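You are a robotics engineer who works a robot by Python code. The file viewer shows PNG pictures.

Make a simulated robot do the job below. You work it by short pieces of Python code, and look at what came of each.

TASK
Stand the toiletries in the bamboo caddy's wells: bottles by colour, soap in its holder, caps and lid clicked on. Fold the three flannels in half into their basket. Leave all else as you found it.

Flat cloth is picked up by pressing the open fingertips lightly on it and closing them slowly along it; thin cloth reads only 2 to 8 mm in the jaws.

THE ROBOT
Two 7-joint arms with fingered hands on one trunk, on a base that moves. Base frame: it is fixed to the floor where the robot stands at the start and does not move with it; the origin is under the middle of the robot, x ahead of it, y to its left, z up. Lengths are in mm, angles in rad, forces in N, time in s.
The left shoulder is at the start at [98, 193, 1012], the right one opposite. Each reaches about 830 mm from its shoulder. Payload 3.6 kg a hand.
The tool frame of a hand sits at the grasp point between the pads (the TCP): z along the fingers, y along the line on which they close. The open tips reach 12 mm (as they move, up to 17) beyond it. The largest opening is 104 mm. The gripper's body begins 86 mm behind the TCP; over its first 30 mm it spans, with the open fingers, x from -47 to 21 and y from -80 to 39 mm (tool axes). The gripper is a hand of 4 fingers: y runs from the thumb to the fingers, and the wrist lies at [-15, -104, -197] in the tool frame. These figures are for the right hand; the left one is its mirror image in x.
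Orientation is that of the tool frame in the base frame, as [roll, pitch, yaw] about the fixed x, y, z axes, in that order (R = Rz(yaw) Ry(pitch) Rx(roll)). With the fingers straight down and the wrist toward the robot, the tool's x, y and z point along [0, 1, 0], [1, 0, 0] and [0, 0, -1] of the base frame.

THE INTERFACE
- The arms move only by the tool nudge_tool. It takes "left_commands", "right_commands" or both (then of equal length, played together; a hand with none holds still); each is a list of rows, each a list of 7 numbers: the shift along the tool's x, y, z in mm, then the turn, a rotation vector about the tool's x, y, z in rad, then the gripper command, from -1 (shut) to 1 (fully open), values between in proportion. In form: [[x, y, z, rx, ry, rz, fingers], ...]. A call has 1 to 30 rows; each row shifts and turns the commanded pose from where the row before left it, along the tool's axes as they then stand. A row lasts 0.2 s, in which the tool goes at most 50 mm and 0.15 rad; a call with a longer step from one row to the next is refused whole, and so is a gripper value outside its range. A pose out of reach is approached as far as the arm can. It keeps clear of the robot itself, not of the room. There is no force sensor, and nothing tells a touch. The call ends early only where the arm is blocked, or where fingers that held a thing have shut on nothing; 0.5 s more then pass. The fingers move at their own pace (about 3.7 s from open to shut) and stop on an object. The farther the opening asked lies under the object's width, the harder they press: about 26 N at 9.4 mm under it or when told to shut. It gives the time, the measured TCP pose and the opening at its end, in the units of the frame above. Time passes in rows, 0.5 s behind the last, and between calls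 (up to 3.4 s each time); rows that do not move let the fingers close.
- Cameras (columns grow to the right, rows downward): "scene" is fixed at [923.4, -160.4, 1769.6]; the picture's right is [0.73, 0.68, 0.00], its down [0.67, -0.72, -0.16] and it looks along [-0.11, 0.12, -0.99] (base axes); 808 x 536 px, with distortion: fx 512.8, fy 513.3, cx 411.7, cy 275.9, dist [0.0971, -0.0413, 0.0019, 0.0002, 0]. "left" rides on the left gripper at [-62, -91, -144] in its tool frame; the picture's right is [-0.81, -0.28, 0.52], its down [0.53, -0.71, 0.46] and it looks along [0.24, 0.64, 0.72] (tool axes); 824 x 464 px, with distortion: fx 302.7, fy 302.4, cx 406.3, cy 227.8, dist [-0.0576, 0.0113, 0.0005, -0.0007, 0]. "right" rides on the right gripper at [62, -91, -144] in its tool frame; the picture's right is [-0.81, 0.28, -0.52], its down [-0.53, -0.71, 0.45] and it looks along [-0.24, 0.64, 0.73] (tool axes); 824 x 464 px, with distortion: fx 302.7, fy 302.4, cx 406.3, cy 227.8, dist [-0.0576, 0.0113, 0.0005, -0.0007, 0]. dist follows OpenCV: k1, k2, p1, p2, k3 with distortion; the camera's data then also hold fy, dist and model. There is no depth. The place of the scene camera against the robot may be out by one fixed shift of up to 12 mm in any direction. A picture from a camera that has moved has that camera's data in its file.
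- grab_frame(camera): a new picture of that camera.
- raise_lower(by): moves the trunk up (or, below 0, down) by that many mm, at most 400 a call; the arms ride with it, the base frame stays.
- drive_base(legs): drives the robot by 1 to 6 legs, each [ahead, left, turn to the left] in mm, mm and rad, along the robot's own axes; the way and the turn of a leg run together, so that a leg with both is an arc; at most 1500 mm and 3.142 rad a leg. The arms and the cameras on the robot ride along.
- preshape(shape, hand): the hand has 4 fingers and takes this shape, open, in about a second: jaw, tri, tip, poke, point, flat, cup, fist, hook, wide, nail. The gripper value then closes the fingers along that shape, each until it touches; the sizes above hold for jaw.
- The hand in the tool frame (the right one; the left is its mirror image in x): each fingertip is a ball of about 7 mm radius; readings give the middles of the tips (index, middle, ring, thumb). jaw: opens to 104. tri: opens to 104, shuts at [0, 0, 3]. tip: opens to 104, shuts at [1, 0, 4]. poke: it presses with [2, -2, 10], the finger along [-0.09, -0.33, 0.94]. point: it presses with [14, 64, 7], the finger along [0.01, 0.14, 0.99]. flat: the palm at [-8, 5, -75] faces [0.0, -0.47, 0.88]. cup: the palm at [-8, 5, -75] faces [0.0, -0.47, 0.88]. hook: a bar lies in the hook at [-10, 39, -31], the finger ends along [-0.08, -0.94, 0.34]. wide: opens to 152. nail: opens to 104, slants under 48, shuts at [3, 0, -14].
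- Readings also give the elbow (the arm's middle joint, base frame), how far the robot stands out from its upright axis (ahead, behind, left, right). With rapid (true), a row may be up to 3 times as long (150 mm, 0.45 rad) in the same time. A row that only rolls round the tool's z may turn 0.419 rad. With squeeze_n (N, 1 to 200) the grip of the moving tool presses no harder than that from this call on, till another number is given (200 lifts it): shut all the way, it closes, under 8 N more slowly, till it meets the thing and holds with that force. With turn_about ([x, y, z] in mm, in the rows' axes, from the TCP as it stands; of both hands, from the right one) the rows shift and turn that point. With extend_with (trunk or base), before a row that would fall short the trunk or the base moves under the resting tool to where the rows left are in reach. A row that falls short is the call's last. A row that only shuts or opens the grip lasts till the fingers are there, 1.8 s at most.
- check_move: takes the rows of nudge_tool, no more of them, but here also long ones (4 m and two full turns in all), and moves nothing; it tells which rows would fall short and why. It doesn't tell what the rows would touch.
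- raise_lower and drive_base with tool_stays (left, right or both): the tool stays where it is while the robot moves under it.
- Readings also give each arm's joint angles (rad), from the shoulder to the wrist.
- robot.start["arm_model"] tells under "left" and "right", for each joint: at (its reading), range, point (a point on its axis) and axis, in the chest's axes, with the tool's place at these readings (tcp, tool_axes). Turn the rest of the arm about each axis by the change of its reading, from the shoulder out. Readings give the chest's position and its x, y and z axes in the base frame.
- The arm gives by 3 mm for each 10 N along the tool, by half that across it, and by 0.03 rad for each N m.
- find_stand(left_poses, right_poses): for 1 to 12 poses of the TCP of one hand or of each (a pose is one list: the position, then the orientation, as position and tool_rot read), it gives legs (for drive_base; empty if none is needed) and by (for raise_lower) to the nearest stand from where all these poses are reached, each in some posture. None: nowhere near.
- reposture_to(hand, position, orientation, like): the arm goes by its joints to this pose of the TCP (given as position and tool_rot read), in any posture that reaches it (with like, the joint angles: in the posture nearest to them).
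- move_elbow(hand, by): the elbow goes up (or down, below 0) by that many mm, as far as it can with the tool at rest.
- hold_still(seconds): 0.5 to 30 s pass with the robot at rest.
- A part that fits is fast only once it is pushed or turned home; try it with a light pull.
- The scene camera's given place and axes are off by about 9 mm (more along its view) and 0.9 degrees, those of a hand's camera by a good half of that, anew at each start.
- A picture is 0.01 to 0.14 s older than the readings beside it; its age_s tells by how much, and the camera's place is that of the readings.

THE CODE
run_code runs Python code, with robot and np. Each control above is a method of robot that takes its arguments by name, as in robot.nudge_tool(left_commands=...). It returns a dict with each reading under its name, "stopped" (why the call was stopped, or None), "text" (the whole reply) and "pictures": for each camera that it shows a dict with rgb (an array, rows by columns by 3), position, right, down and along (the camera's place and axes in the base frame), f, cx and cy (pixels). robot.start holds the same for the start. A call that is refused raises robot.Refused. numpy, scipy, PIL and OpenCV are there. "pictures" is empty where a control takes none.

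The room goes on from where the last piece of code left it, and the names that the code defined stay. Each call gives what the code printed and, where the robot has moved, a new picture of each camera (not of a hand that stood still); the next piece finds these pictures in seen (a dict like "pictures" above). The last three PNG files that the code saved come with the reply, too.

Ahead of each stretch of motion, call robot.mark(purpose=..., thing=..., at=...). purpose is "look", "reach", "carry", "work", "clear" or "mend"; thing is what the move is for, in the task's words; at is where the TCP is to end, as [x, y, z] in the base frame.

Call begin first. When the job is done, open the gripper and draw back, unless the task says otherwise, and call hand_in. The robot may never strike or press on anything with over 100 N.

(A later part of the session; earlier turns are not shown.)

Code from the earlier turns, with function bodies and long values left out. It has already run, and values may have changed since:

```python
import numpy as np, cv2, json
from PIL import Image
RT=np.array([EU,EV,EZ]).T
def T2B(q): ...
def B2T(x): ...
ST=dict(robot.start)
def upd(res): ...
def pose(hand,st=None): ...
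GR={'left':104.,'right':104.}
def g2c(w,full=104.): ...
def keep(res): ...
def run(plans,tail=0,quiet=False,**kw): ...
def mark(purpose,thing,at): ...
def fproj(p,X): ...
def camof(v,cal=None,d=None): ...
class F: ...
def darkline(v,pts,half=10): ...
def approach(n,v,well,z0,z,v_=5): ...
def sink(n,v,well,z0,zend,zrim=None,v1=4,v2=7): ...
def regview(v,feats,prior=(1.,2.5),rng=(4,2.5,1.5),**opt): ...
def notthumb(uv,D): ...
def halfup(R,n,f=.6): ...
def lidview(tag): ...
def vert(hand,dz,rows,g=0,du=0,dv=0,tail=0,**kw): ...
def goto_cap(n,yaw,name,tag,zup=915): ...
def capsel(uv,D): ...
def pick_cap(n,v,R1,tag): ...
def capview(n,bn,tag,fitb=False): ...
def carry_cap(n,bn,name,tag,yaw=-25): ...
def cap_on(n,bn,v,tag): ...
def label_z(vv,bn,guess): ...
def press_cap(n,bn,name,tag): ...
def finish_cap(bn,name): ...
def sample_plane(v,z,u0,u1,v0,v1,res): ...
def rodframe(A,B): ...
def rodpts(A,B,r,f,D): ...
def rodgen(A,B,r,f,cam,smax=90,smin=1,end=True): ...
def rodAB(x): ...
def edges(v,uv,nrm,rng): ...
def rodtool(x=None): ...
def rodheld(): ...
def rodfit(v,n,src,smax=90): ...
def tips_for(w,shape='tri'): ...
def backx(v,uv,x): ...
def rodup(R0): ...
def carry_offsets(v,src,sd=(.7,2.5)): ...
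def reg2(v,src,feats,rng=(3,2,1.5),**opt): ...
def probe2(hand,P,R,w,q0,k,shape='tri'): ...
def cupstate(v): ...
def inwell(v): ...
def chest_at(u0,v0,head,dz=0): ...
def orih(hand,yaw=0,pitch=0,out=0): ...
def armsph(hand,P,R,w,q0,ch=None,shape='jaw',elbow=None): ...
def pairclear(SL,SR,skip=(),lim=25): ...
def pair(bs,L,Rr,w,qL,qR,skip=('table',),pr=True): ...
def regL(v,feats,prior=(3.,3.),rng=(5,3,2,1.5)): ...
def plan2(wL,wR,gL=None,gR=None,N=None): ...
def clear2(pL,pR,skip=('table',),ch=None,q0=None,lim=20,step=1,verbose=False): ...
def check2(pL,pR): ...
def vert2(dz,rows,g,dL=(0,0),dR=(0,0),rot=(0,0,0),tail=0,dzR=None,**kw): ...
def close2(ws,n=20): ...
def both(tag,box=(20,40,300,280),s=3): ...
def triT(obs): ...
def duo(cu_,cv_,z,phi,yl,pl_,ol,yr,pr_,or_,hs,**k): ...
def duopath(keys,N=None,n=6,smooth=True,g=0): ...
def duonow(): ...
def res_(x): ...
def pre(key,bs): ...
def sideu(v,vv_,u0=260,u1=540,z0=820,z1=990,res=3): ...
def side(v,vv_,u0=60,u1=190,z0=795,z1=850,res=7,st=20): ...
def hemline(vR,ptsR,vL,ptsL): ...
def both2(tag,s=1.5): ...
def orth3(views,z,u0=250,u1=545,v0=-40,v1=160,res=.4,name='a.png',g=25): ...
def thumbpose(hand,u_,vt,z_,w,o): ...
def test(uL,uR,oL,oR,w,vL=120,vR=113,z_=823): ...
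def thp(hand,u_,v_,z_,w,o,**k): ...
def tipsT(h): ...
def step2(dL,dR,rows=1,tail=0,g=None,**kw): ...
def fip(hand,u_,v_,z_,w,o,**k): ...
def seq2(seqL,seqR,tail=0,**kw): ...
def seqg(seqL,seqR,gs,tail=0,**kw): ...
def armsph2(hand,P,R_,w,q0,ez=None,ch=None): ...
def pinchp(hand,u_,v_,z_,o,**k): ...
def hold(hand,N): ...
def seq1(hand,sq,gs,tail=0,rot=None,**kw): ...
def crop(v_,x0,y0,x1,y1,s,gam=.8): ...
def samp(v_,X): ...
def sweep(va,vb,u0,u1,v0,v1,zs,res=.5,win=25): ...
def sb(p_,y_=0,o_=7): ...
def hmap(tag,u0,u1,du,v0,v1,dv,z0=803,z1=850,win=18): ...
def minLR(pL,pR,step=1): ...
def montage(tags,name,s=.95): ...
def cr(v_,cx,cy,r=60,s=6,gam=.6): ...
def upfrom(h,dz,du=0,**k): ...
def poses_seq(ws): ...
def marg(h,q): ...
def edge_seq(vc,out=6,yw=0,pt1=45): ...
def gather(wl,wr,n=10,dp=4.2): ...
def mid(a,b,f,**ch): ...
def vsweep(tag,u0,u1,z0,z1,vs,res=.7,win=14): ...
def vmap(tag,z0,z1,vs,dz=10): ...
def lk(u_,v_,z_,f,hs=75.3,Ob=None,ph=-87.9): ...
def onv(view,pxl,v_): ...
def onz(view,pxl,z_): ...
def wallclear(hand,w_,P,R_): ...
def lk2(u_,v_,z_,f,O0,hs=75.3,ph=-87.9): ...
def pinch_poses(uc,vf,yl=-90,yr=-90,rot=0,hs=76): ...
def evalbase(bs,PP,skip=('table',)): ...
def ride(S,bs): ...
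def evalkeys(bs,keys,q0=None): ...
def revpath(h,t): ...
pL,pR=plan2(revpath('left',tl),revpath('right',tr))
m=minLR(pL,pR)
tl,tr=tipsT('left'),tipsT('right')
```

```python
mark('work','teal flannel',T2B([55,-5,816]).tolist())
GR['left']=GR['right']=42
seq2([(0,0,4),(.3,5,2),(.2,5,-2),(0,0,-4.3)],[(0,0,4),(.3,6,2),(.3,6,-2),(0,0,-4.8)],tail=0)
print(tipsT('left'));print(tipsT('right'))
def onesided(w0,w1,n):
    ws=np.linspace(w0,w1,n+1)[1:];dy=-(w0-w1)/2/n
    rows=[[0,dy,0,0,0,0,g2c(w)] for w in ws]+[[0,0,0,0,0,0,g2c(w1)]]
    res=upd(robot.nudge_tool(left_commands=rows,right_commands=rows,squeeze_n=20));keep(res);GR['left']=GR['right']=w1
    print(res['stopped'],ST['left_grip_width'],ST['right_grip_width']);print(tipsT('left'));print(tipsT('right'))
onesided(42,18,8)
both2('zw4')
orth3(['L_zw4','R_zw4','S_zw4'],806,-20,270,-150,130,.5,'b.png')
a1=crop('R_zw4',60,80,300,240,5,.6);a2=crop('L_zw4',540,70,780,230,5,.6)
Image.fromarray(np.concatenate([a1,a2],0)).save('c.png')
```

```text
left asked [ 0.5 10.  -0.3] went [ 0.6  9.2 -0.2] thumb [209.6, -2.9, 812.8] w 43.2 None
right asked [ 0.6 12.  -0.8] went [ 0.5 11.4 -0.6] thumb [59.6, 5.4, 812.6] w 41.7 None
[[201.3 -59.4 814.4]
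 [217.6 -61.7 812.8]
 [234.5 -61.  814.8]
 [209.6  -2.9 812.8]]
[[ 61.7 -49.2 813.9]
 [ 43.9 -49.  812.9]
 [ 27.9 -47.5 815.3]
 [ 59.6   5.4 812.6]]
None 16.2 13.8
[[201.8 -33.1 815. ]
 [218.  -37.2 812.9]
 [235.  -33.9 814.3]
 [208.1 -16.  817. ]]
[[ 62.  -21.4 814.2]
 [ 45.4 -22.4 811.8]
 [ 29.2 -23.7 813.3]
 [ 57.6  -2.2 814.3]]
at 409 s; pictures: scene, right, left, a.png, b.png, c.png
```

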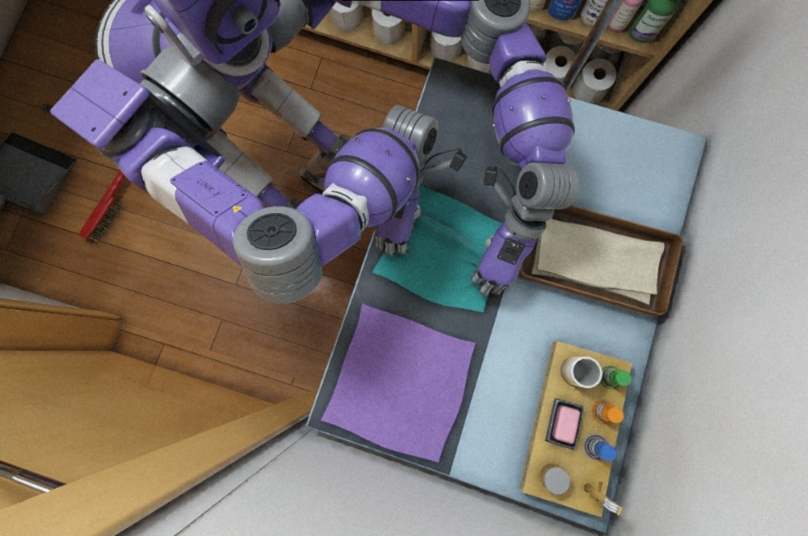

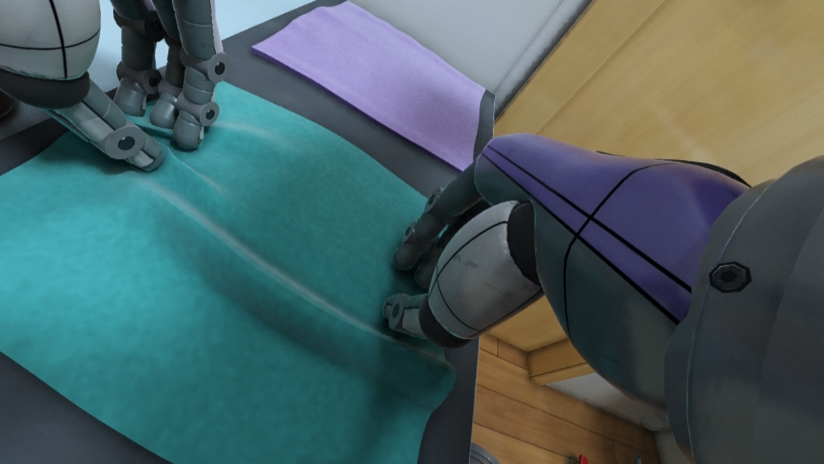

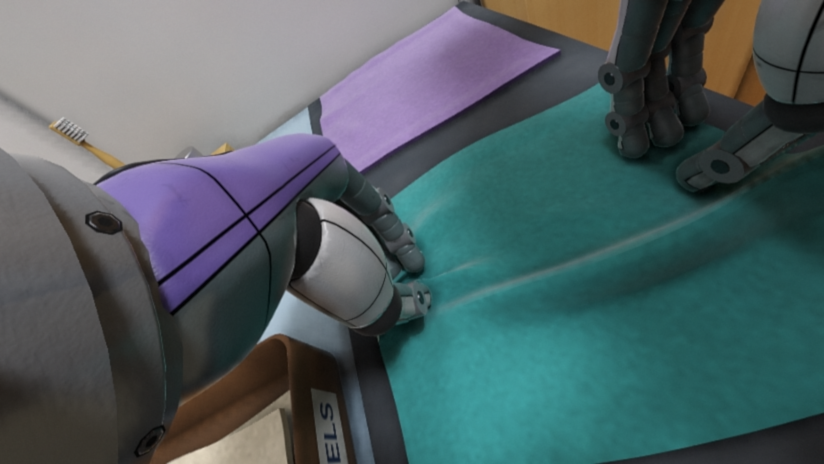

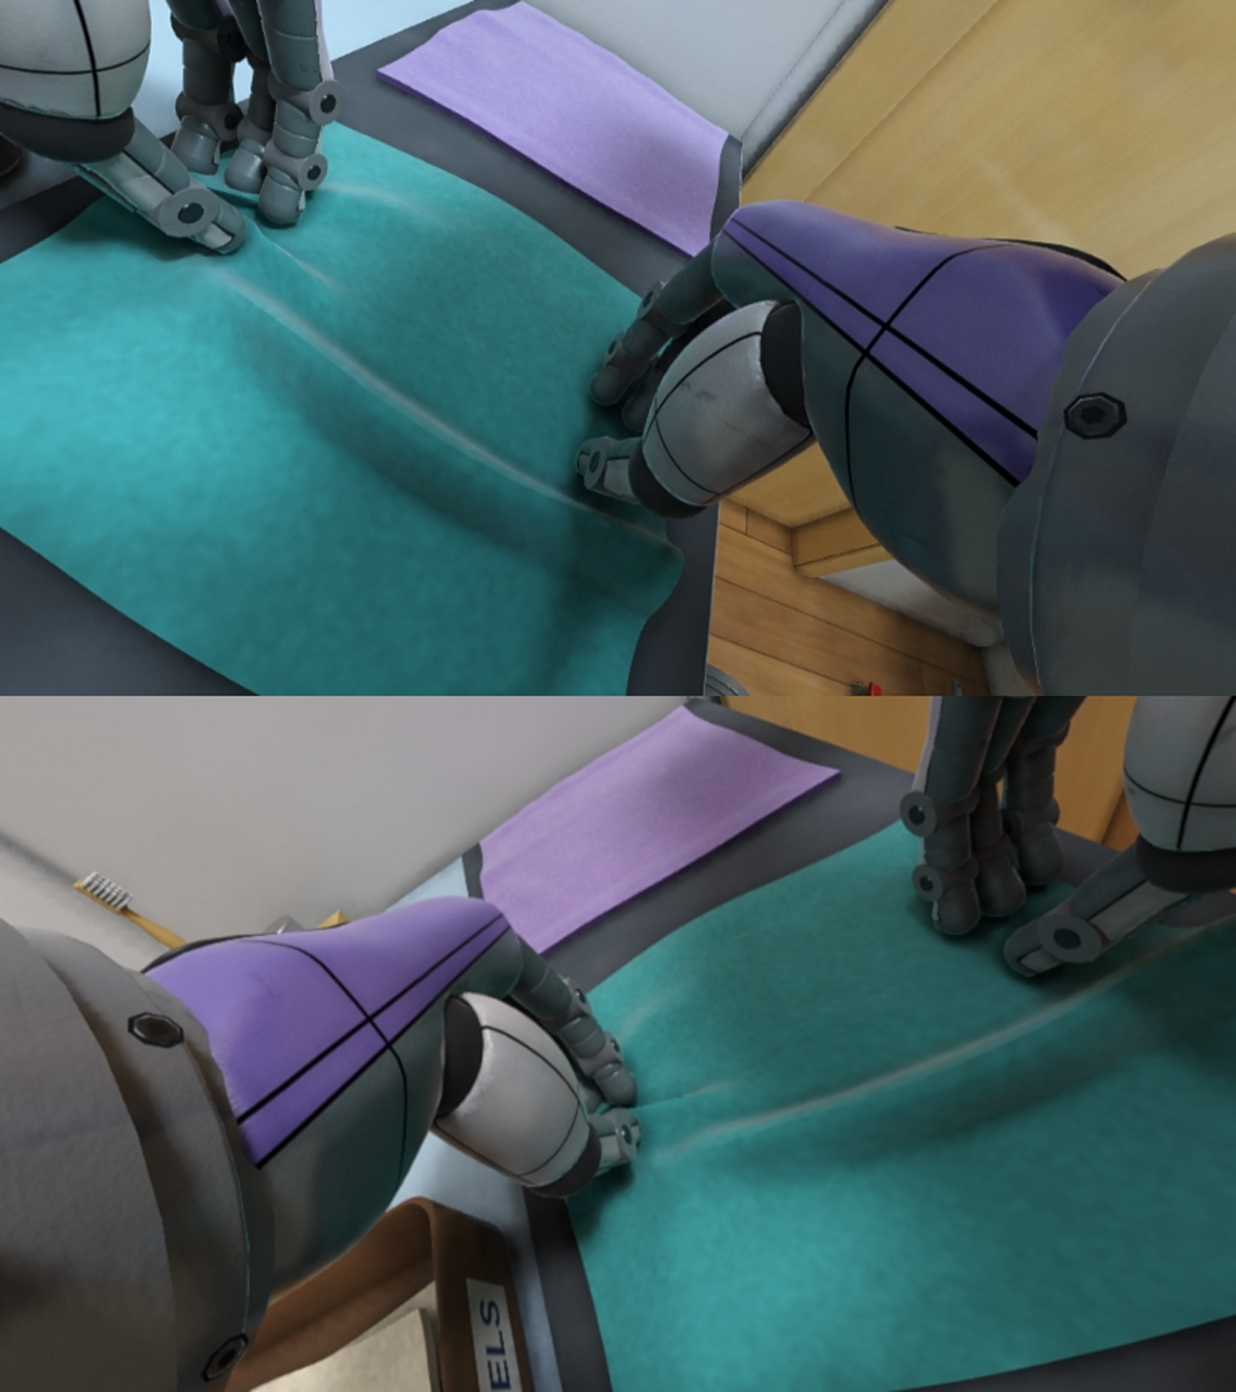

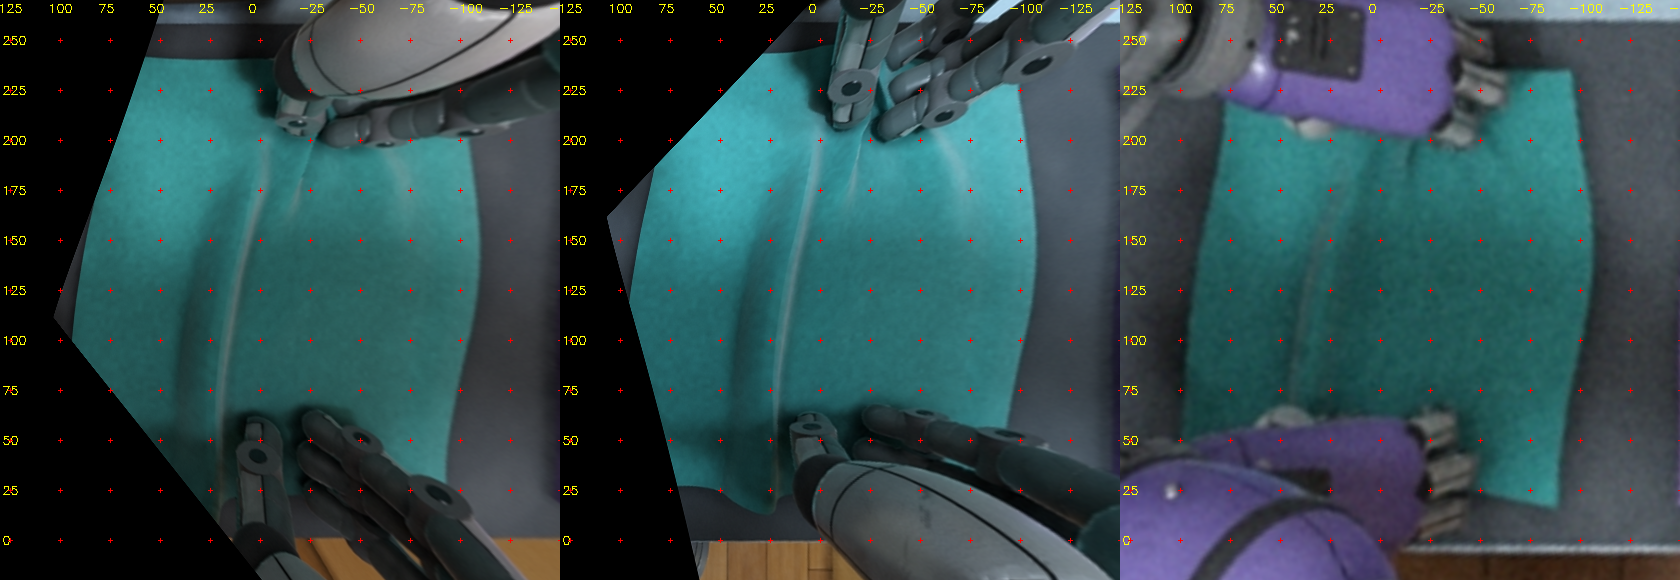

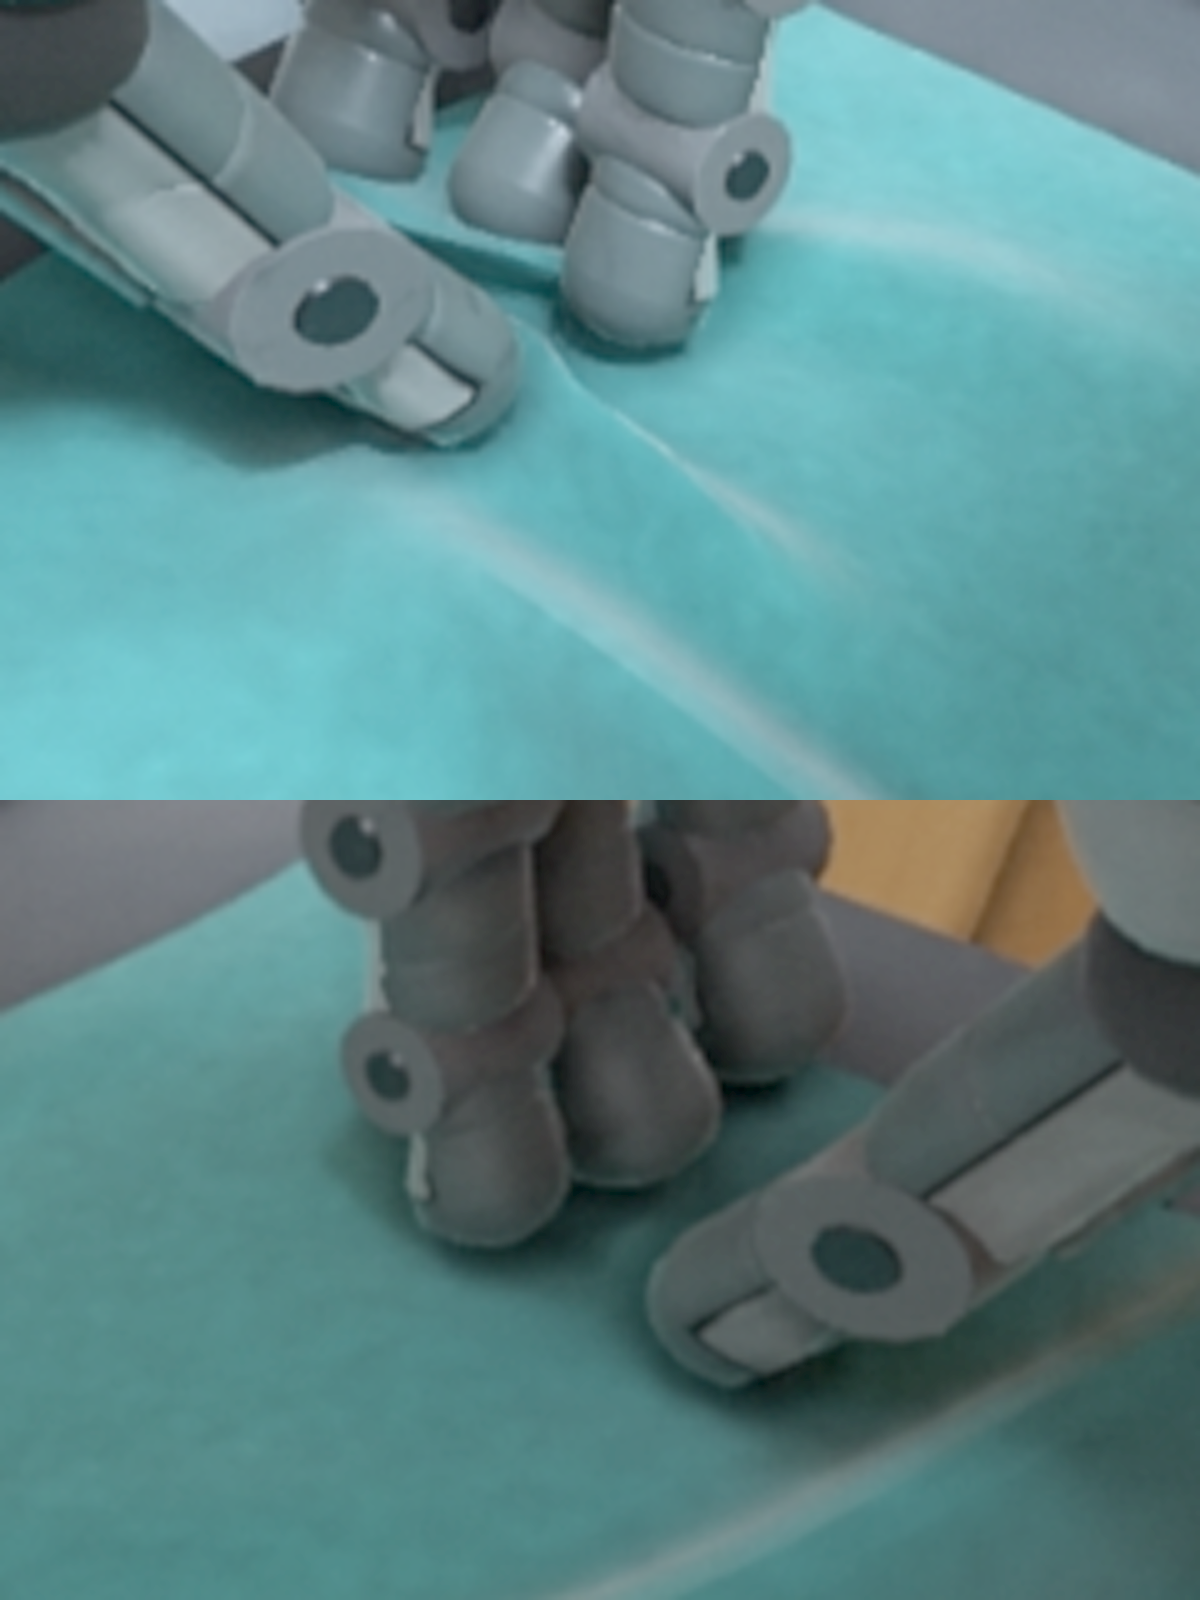

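```python
for bs in [(-197,150,-3),(-198,130,-5),(-200,110,-7)]:
    for O_ in ([-89,5,-3,-88,-8,10],[-89,8,-3,-88,-8,10],[-89,5,-3,-88,-12,10]):
        r=evalkeys(bs,[(402,120,z_,-88,*O_,75.3) for z_ in (930,975)]+[(402,50,845,-88,*O_,75.3)])
        print(bs,O_,r[0],r[1],{k:v for k,v in r[2].items() if v<40},r[3][0])
# where the mop stands at elbow height: from the pictures that show it
Image.fromarray(np.concatenate([crop('L_zy3',0,0,300,200,3,.8),crop('L_zy7',0,0,300,200,3,.8)],1)).save('a.png')
for v_ in ('L_zy3','L_zy7','L_zz3'):
    print(v_,[fproj(camof(v_),T2B(np.array([[275,457,z_]],float)))[0].round().tolist() for z_ in (850,950,1000,1050,1100)])
```

```text
(-197, 150, -3) [-89, 5, -3, -88, -8, 10] 0.0 0.03 {'LR': 8.6, 'Lback': 11.9, 'Lmop': 16.8, 'RbN': 18.1, 'LbF': 11.9, 'LbR': 31.6, 'RbR': 22.5} [ 225.  365. 1049.]
(-197, 150, -3) [-89, 8, -3, -88, -8, 10] 0.0 0.03 {'LR': 18.4, 'Lback': 11.7, 'Lmop': 9.2, 'RbN': 18.1, 'LbF': 12.0, 'LbR': 33.2, 'RbR': 22.5} [ 225.  374. 1042.]
(-197, 150, -3) [-89, 5, -3, -88, -12, 10] 0.0 0.08 {'LR': 20.0, 'Lback': 11.9, 'Lmop': 16.8, 'RbN': 17.9, 'LbF': 11.9, 'LbR': 31.6, 'RbR': 19.2} [ 225.  365. 1049.]
(-198, 130, -5) [-89, 5, -3, -88, -8, 10] 0.0 0.03 {'LR': 10.7, 'Lback': 11.9, 'Lmop': 13.7, 'RbN': 18.1, 'LbF': 11.9, 'LbR': 31.6, 'RbR': 22.5} [ 228.  367. 1044.]
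(-198, 130, -5) [-89, 8, -3, -88, -8, 10] 0.0 0.03 {'LR': 19.9, 'Lback': 11.7, 'Lmop': 7.5, 'RbN': 18.1, 'LbF': 12.0, 'LbR': 33.2, 'RbR': 22.5} [ 227.  375. 1038.]
(-198, 130, -5) [-89, 5, -3, -88, -12, 10] 0.0 0.08 {'LR': 22.1, 'Lback': 11.9, 'Lmop': 13.7, 'RbN': 17.9, 'LbF': 11.9, 'LbR': 31.6, 'RbR': 19.2} [ 228.  367. 1044.]
(-200, 110, -7) [-89, 5, -3, -88, -8, 10] 0.0 0.03 {'LR': 10.9, 'Lback': 11.9, 'Lmop': 16.0, 'RbN': 18.1, 'LbF': 11.9, 'LbR': 31.6, 'RbR': 22.5} [ 228.  365. 1041.]
(-200, 110, -7) [-89, 8, -3, -88, -8, 10] 0.0 0.03 {'LR': 19.8, 'Lback': 11.7, 'Lmop': 10.6, 'RbN': 18.1, 'LbF': 12.0, 'LbR': 33.2, 'RbR': 22.5} [ 226.  371. 1035.]
(-200, 110, -7) [-89, 5, -3, -88, -12, 10] 0.0 0.07 {'LR': 22.3, 'Lback': 11.9, 'Lmop': 16.0, 'RbN': 17.9, 'LbF': 11.9, 'LbR': 31.6, 'RbR': 19.2} [ 228.  365. 1041.]
L_zy3 [[159.0, 94.0], [17.0, 1.0], [-152.0, -107.0], [-935.0, -598.0], [-13632.0, -8640.0]]
L_zy7 [[299.0, 257.0], [231.0, 213.0], [185.0, 182.0], [126.0, 143.0], [46.0, 90.0]]
L_zz3 [[166.0, 177.0], [-40.0, 99.0], [-487.0, -58.0], [-17271.0, -5935.0], [-107436939468448.0, -40121404995933.0]]
at 409 s; pictures: a.png
```

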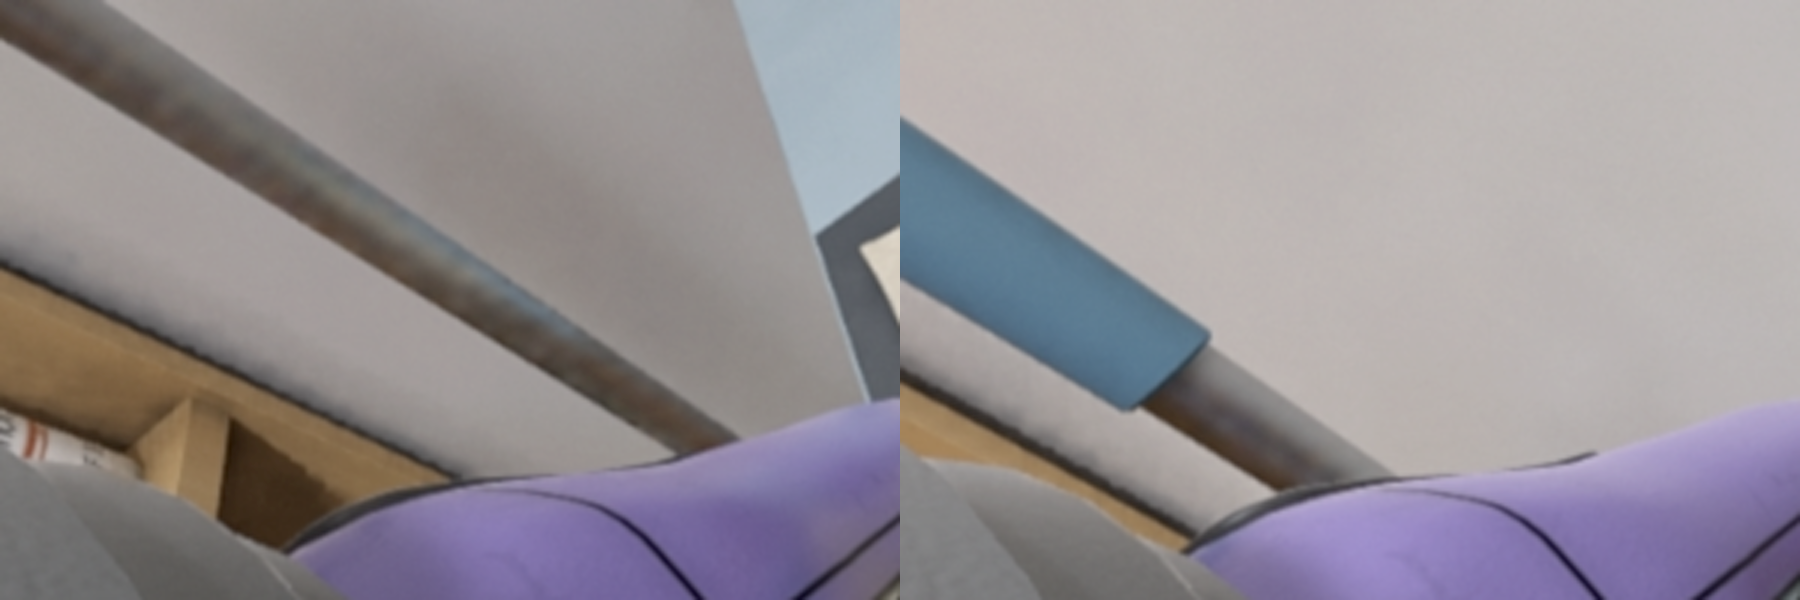

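```python
oH=(-92.5,-19,6)
GR['left']=GR['right']=18
wL=[upfrom('left',12,0,g=24,b=5,v=10),fip('left',216,-55,830,44,(-92.5,-14,6),g=44,v=20),fip('left',216,-66,819,54,oH,g=54,v=12)]
wR=[upfrom('right',12,0,g=24,b=5,v=10),fip('right',44,-46,830,44,(-92.5,-14,6),g=44,v=20),fip('right',43,-57,819,54,oH,g=54,v=12)]
pL,pR=plan2(wL,wR);m=minLR(pL,pR);print(m);clear2(pL,pR);assert m>5
for pl,h in((pL,'left'),(pR,'right')):
    print([B2T(p_+R_@[0,-g_/2-7.3,2.8])[[1,2]].round().tolist() for p_,R_,g_ in zip(*pl)])
mark('mend','teal flannel',pR[0][-1].tolist())
run({'left':pL,'right':pR},tail=1,quiet=True,squeeze_n=200)
tl,tr=tipsT('left'),tipsT('right');print(ST['stopped'],tl,tr)
assert ST['stopped'] is None and abs(tl[1,2]-818)<3.5 and abs(tr[1,2]-818)<3.5
dzl,dzr=810.8-tl[1,2],810.8-tr[1,2]
f=np.array([.1,.16,.2,.2,.2,.14])
seq2([(0,0,dzl*.65),(0,0,dzl*.35)]+[(-1.8*x,-42*x,0) for x in f],[(0,0,dzr*.65),(0,0,dzr*.35)]+[(-.5*x,-14*x,0) for x in f],tail=0)
tl,tr=tipsT('left'),tipsT('right');print(tl,tr)
both2('zw5')
orth3(['L_zw5','R_zw5','S_zw5'],806,-20,270,-150,130,.5,'b.png')
```

```text
10.3
rows 7 clear {'LR': (10.3, 0)} ikerr [0. 0.] 
  qL [ 2.27  0.09 -1.51  0.84  1.82 -1.44 -0.55] [  80.  233. 1030.] qR [ 2.6   0.5  -1.85  2.07 -1.51  1.6  -0.31] [-117. -240. 1112.]
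[[-4.0, 813.0], [-2.0, 820.0], [-1.0, 826.0], [0.0, 830.0], [1.0, 838.0], [2.0, 844.0], [-0.0, 844.0], [-1.0, 843.0]]
[[7.0, 812.0], [9.0, 819.0], [10.0, 825.0], [11.0, 830.0], [11.0, 837.0], [10.0, 844.0], [8.0, 844.0], [7.0, 843.0]]
None [[200.8 -64.5 819.1]
 [217.  -64.4 817.3]
 [234.1 -67.5 818.7]
 [211.2  -0.9 841.2]] [[ 61.5 -57.  819.2]
 [ 43.7 -56.7 816.7]
 [ 27.5 -57.4 819.3]
 [ 54.1   8.2 841.6]]
left asked [ -1.8 -42.   -6.5] went [ -2.5 -41.3  -5.9] thumb [208.7, -40.5, 835.2] w 52.5 None
right asked [ -0.5 -14.   -5.9] went [ -1.3 -13.7  -5.2] thumb [52.9, -4.7, 836.3] w 54.1 None
[[ 198.3 -105.8  813.3]
 [ 214.2 -105.1  812. ]
 [ 230.1 -108.8  812.9]
 [ 208.7  -40.5  835.2]] [[ 60.2 -70.8 814. ]
 [ 42.4 -70.4 811.5]
 [ 26.2 -71.1 814.2]
 [ 52.9  -4.7 836.3]]
at 413 s; pictures: scene, right, left, a.png, b.png
```

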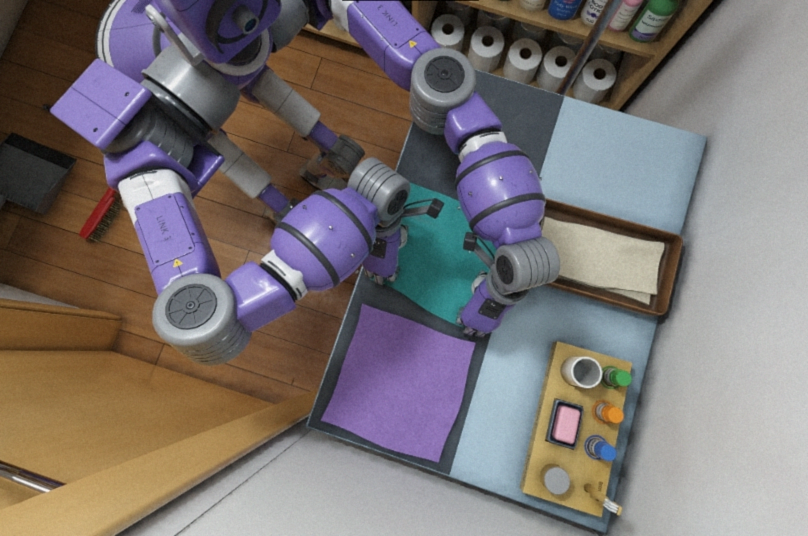

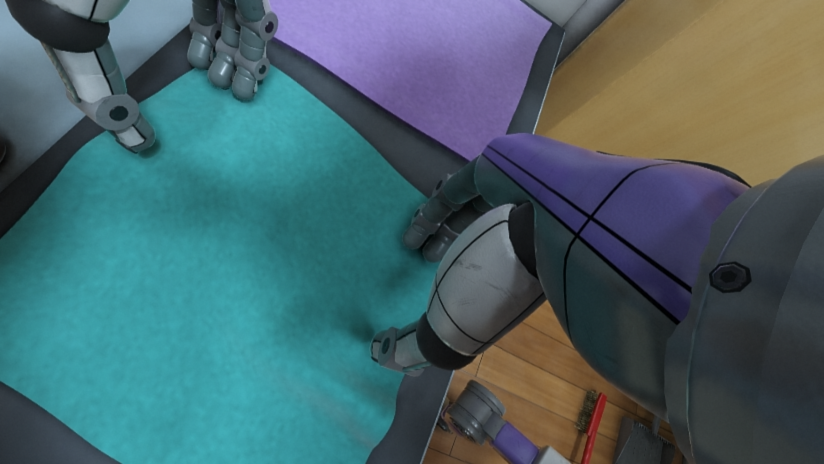

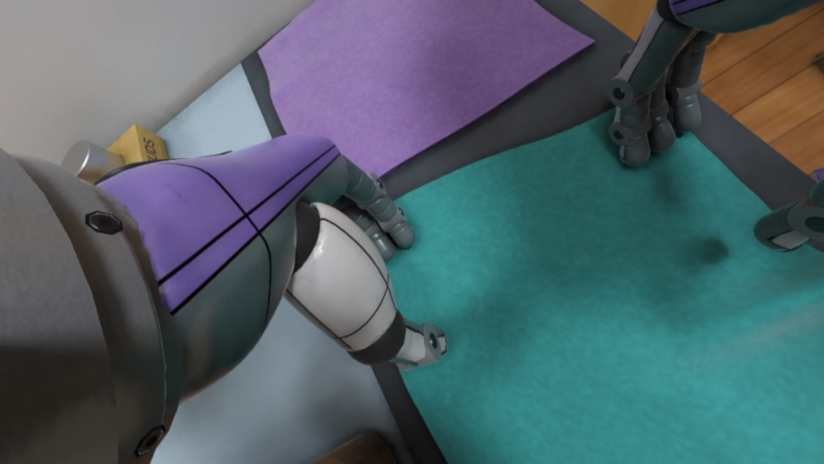

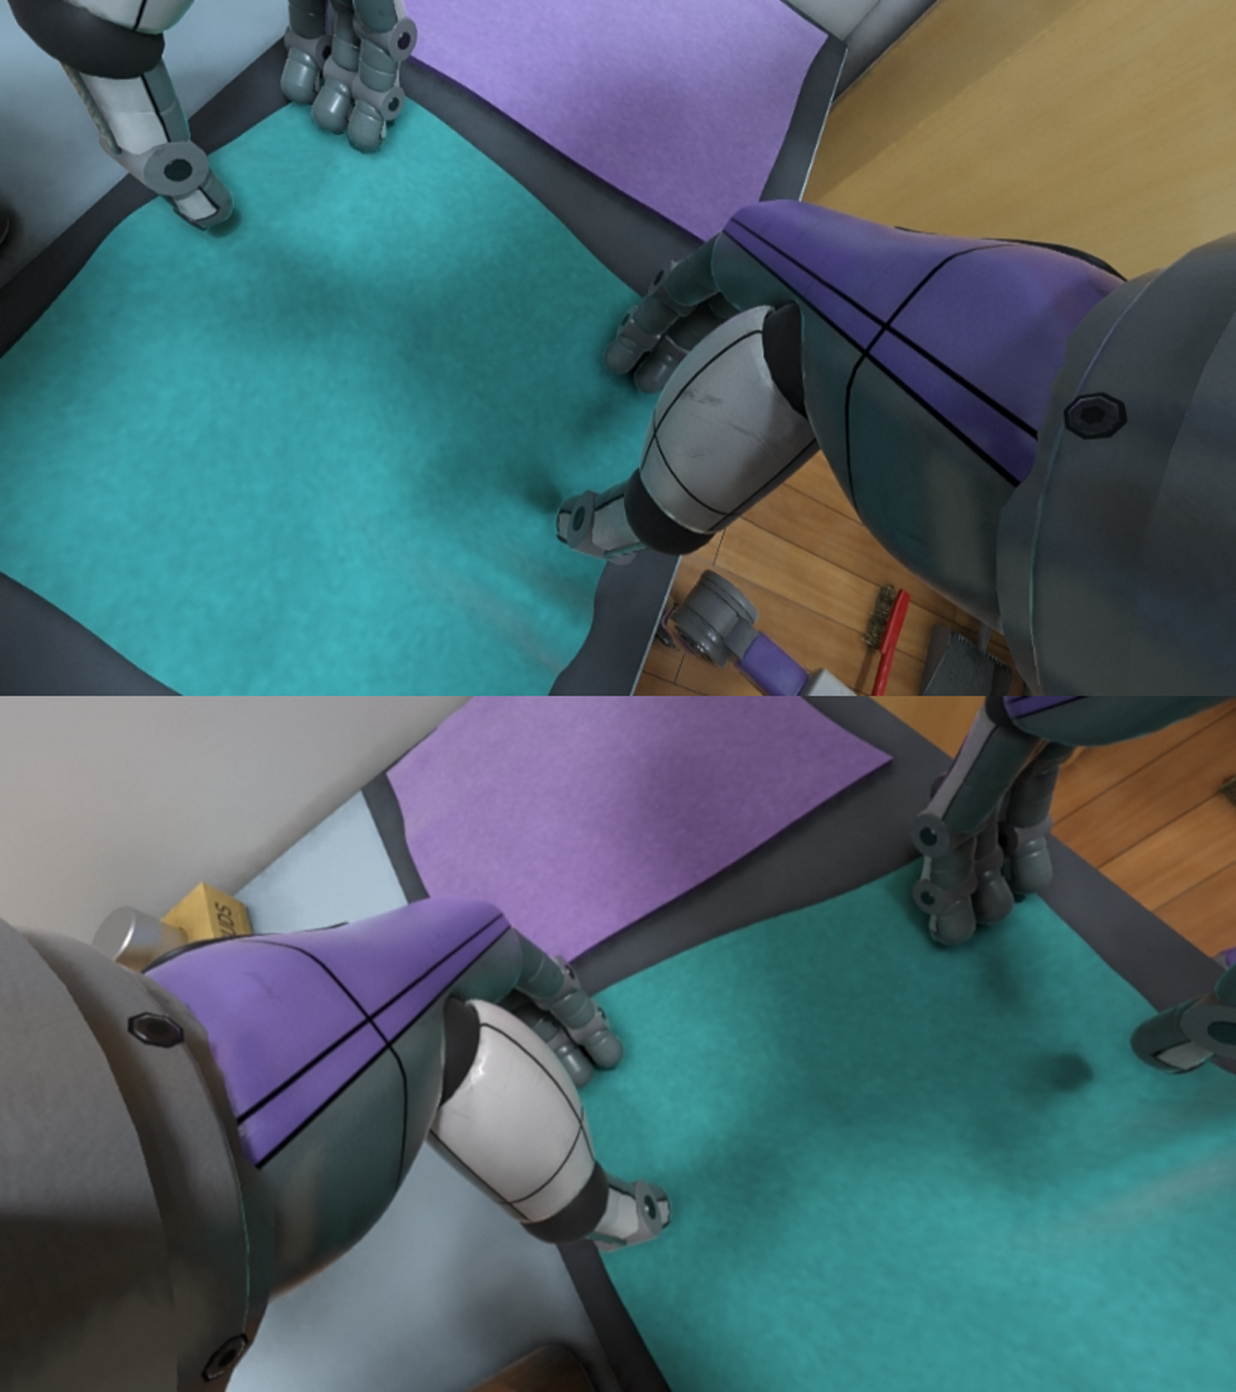

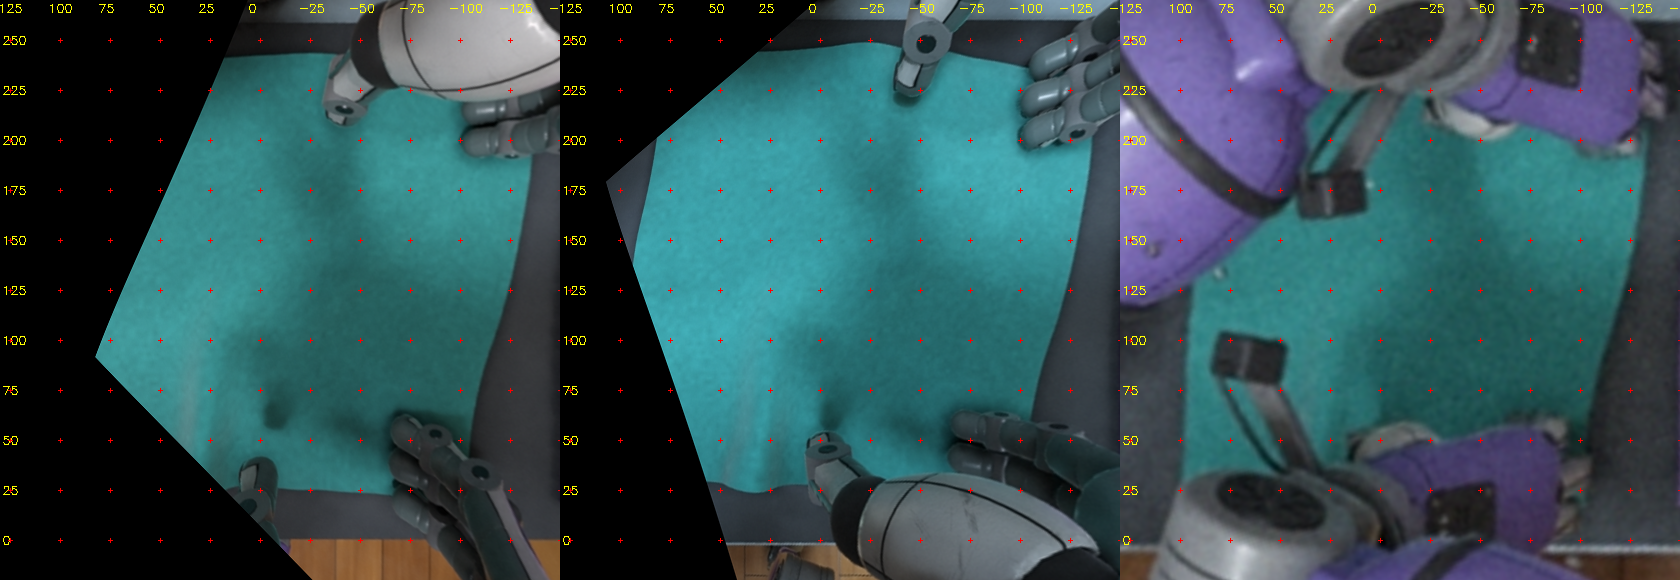

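```python
mark('work','teal flannel',(pose('right')[0]+RT@np.array([1,22,0])).tolist())
sL=[1,3,5,6,7,7,6,5];sR=[4,5,5,3,2,1.5,1,.5]
seq2([(.07*x,x,0) for x in sL],[(.05*x,x,0) for x in sR],tail=0)
tl,tr=tipsT('left'),tipsT('right');print(tl,tr)
both2('zw6')
orth3(['L_zw6','R_zw6','S_zw6'],806,-20,270,-150,130,.5,'b.png')
```

```text
left asked [ 2.8 40.   0. ] went [ 2.6 37.8 -0.3] thumb [211.3, -2.7, 834.8] w 52.7 None
right asked [ 1.1 22.   0. ] went [ 1.  21.1  0.5] thumb [55.2, 17.0, 836.5] w 53.7 None
[[200.  -67.8 812.4]
 [216.7 -65.5 812.9]
 [232.5 -71.1 812.7]
 [211.3  -2.7 834.8]] [[ 61.2 -49.6 814.5]
 [ 43.8 -48.2 813.5]
 [ 27.2 -50.  814.7]
 [ 55.2  17.  836.5]]
at 415 s; pictures: scene, right, left, a.png, b.png
```

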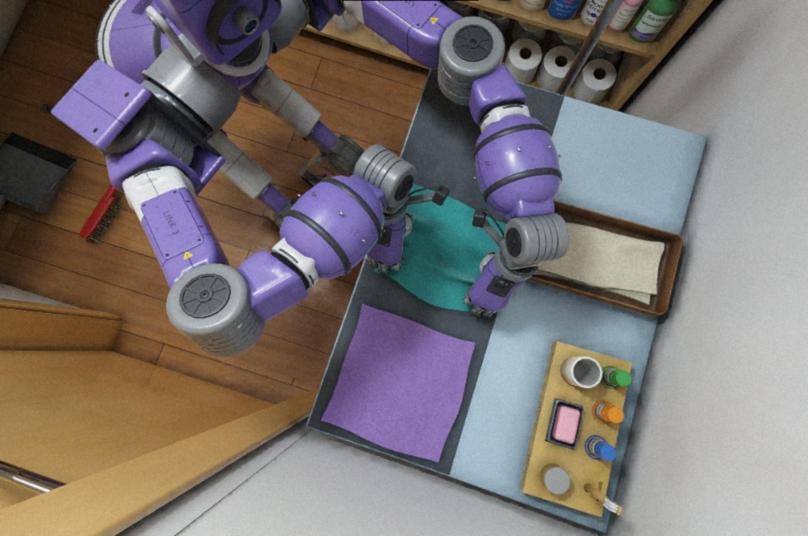

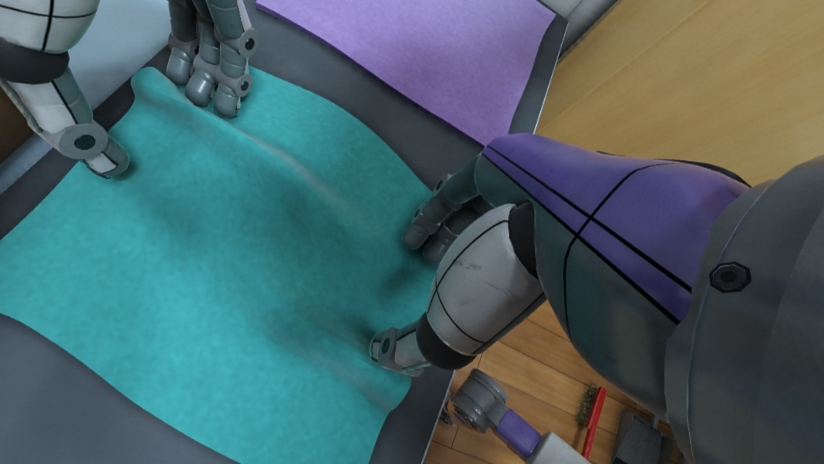

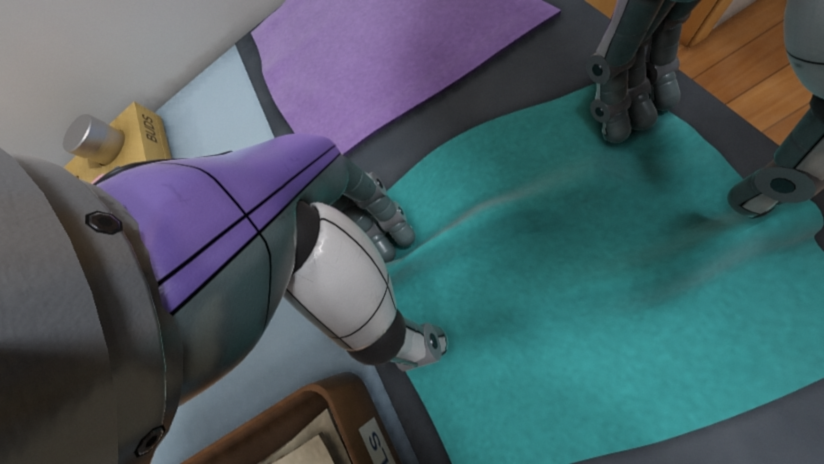

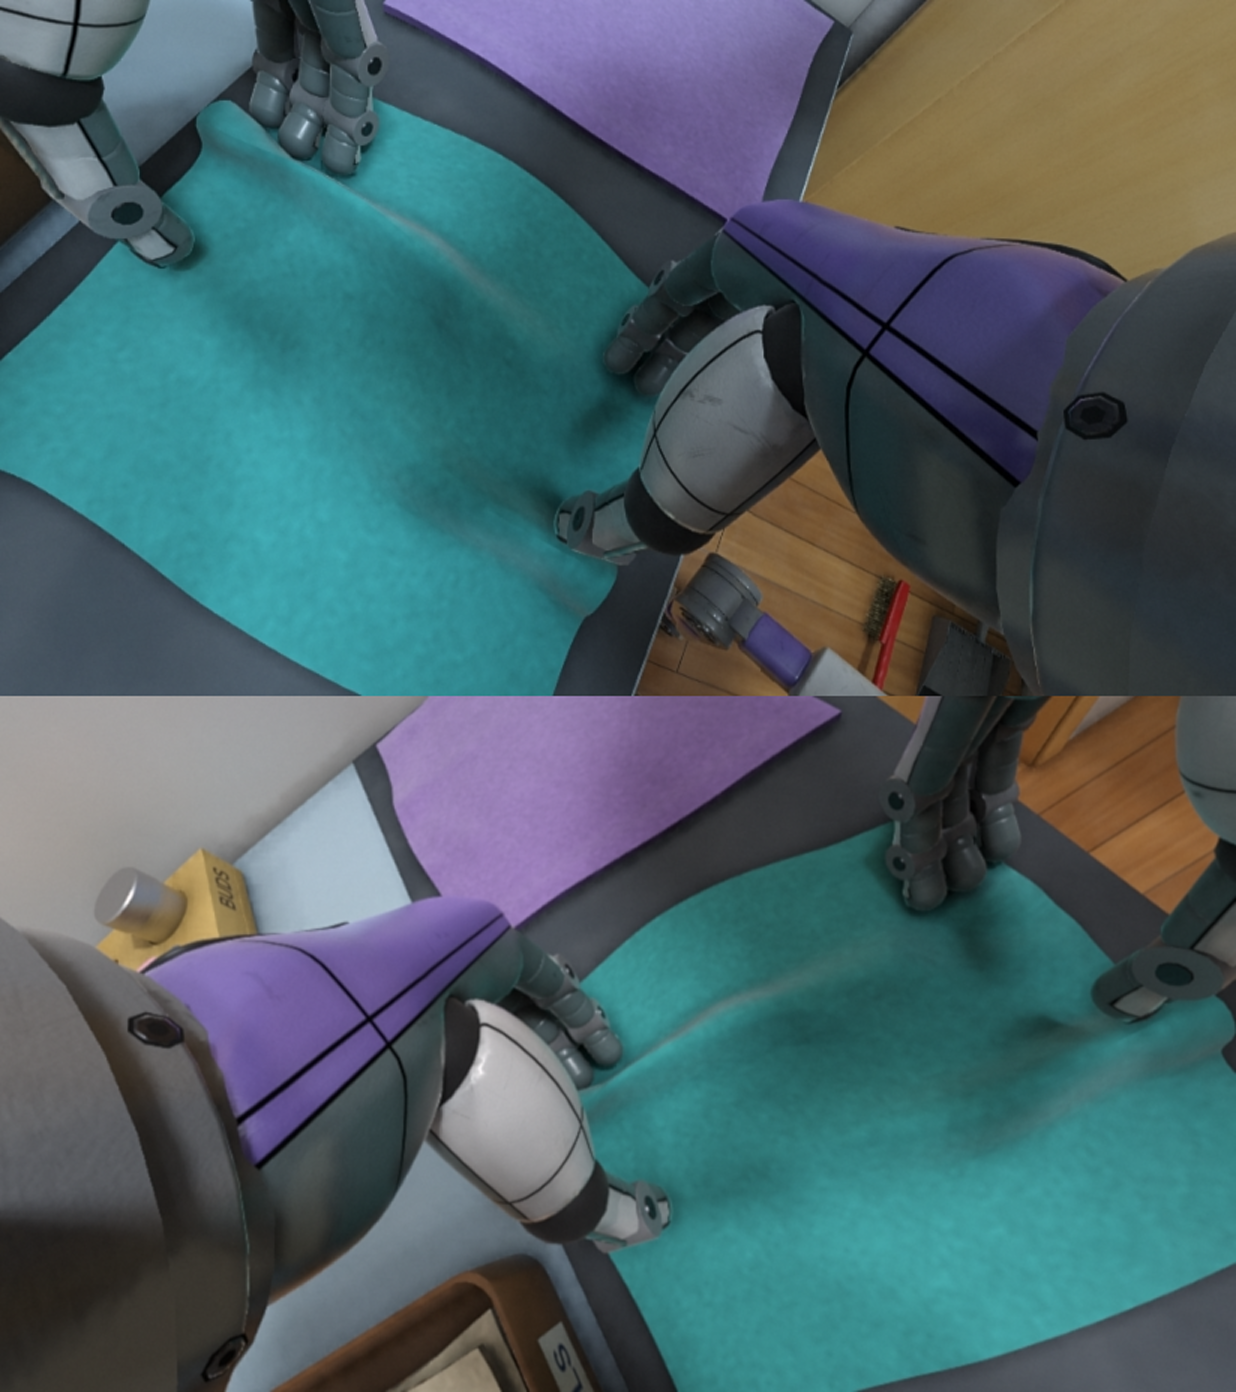

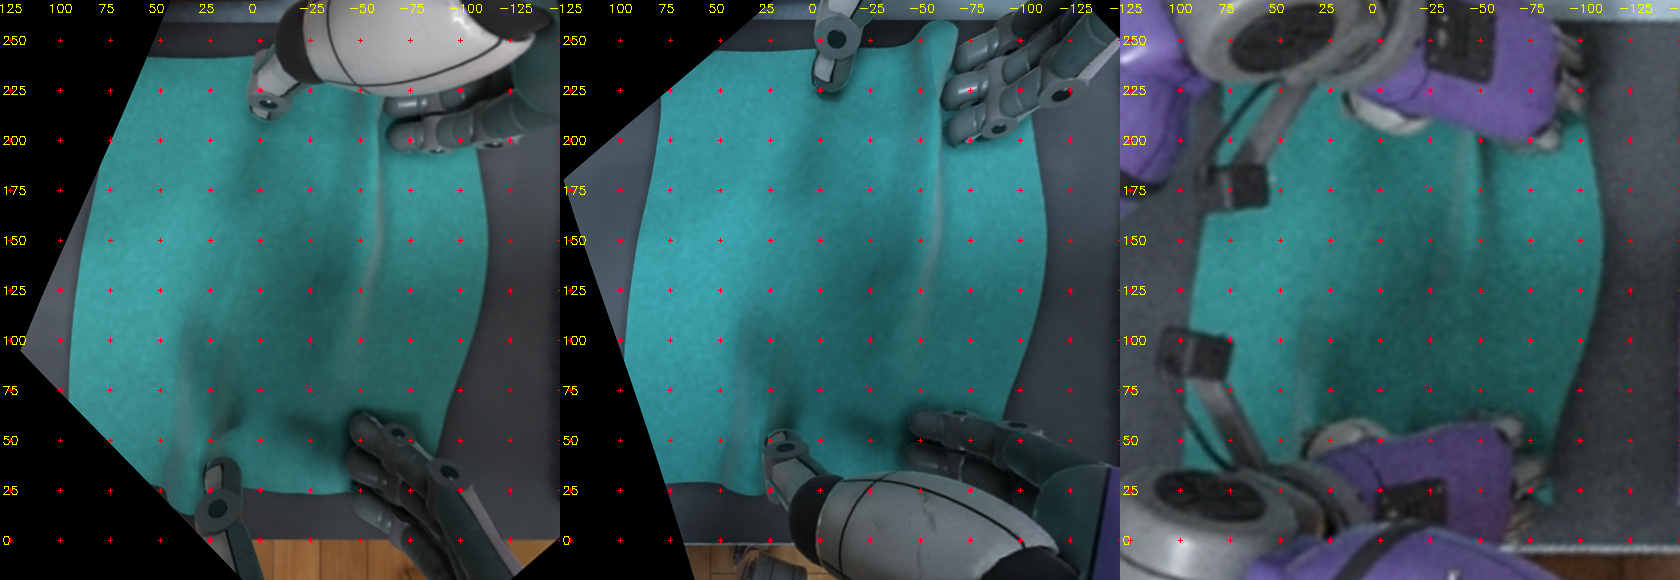

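```python
oL_=(-93,-6,6);oR_=(-92,-6,6)
GR['left']=GR['right']=54
wL=[upfrom('left',20,0,g=54,b=6,v=12),fip('left',217,-42,839,56,(-93,-12,6),g=56,v=20,b=6),fip('left',217,-34,828,56,oL_,g=56,v=12,b=4),fip('left',217,-34,818,56,oL_,g=56,v=10)]
wR=[upfrom('right',16,0,g=52,b=6,v=12),fip('right',46,-20,836,44,(-92,-14,6),g=44,v=20),fip('right',47,7,834,36,oR_,g=36,v=12,b=4),fip('right',47,7,824,36,oR_,g=36,v=10)]
pL,pR=plan2(wL,wR);m=minLR(pL,pR);print(m);clear2(pL,pR);assert m>5
print([B2T(p_+R_@[0,-g_/2-7.3,2.8])[[1,2]].round().tolist() for p_,R_,g_ in zip(*pR)])
mark('mend','teal flannel',pR[0][-1].tolist())
run({'left':pL,'right':pR},tail=1,quiet=True)
tl,tr=tipsT('left'),tipsT('right');print(ST['stopped'],tl,tr)
assert ST['stopped'] is None and abs(tl[1,2]-818)<3.5
dzl=810.8-tl[1,2]
f=np.array([.08,.12,.16,.16,.16,.16,.16])
sq=[(0,0,dzl*.65),(0,0,dzl*.35)]+[(1.8*x,39*x,0) for x in f]
seq2(sq,[(0,0,0)]*len(sq),tail=0)
tl,tr=tipsT('left'),tipsT('right');print(tl,tr)
both2('zw7')
orth3(['L_zw7','R_zw7','S_zw7'],806,-20,270,-150,130,.5,'b.png')
```

```text
8.7
rows 7 clear {'LR': (8.7, 3)} ikerr [0. 0.] 
  qL [ 2.19  0.4  -1.44  1.2   1.86 -1.25 -0.53] [  96.  326. 1005.] qR [ 2.63  0.15 -1.88  1.92 -1.45  1.74 -0.14] [ -64. -145. 1126.]
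[[15.0, 837.0], [14.0, 845.0], [18.0, 852.0], [33.0, 852.0], [43.0, 849.0], [52.0, 844.0], [57.0, 839.0], [57.0, 832.0]]
None [[200.4 -31.1 819.1]
 [216.8 -32.4 817.8]
 [233.  -33.6 819.9]
 [210.4  37.5 827.1]] [[ 64.1   7.8 824.4]
 [ 47.7   7.7 822.3]
 [ 31.1   7.8 824.6]
 [ 59.7  57.9 830.3]]
left asked [ 1.8 39.  -7. ] went [ 1.7 38.1 -5.6] thumb [212.4, 76.7, 821.6] w 55.1 None
right asked [0 0 0] went [-0.2 -0.1  0.2] thumb [59.6, 57.8, 830.5] w 37.2 None
[[202.1   7.  813.8]
 [218.5   5.6 812.5]
 [235.2   3.5 814.2]
 [212.4  76.7 821.6]] [[ 64.    7.7 824.6]
 [ 47.6   7.5 822.5]
 [ 30.9   7.6 824.8]
 [ 59.6  57.8 830.5]]
at 419 s; pictures: scene, right, left, a.png, b.png
```

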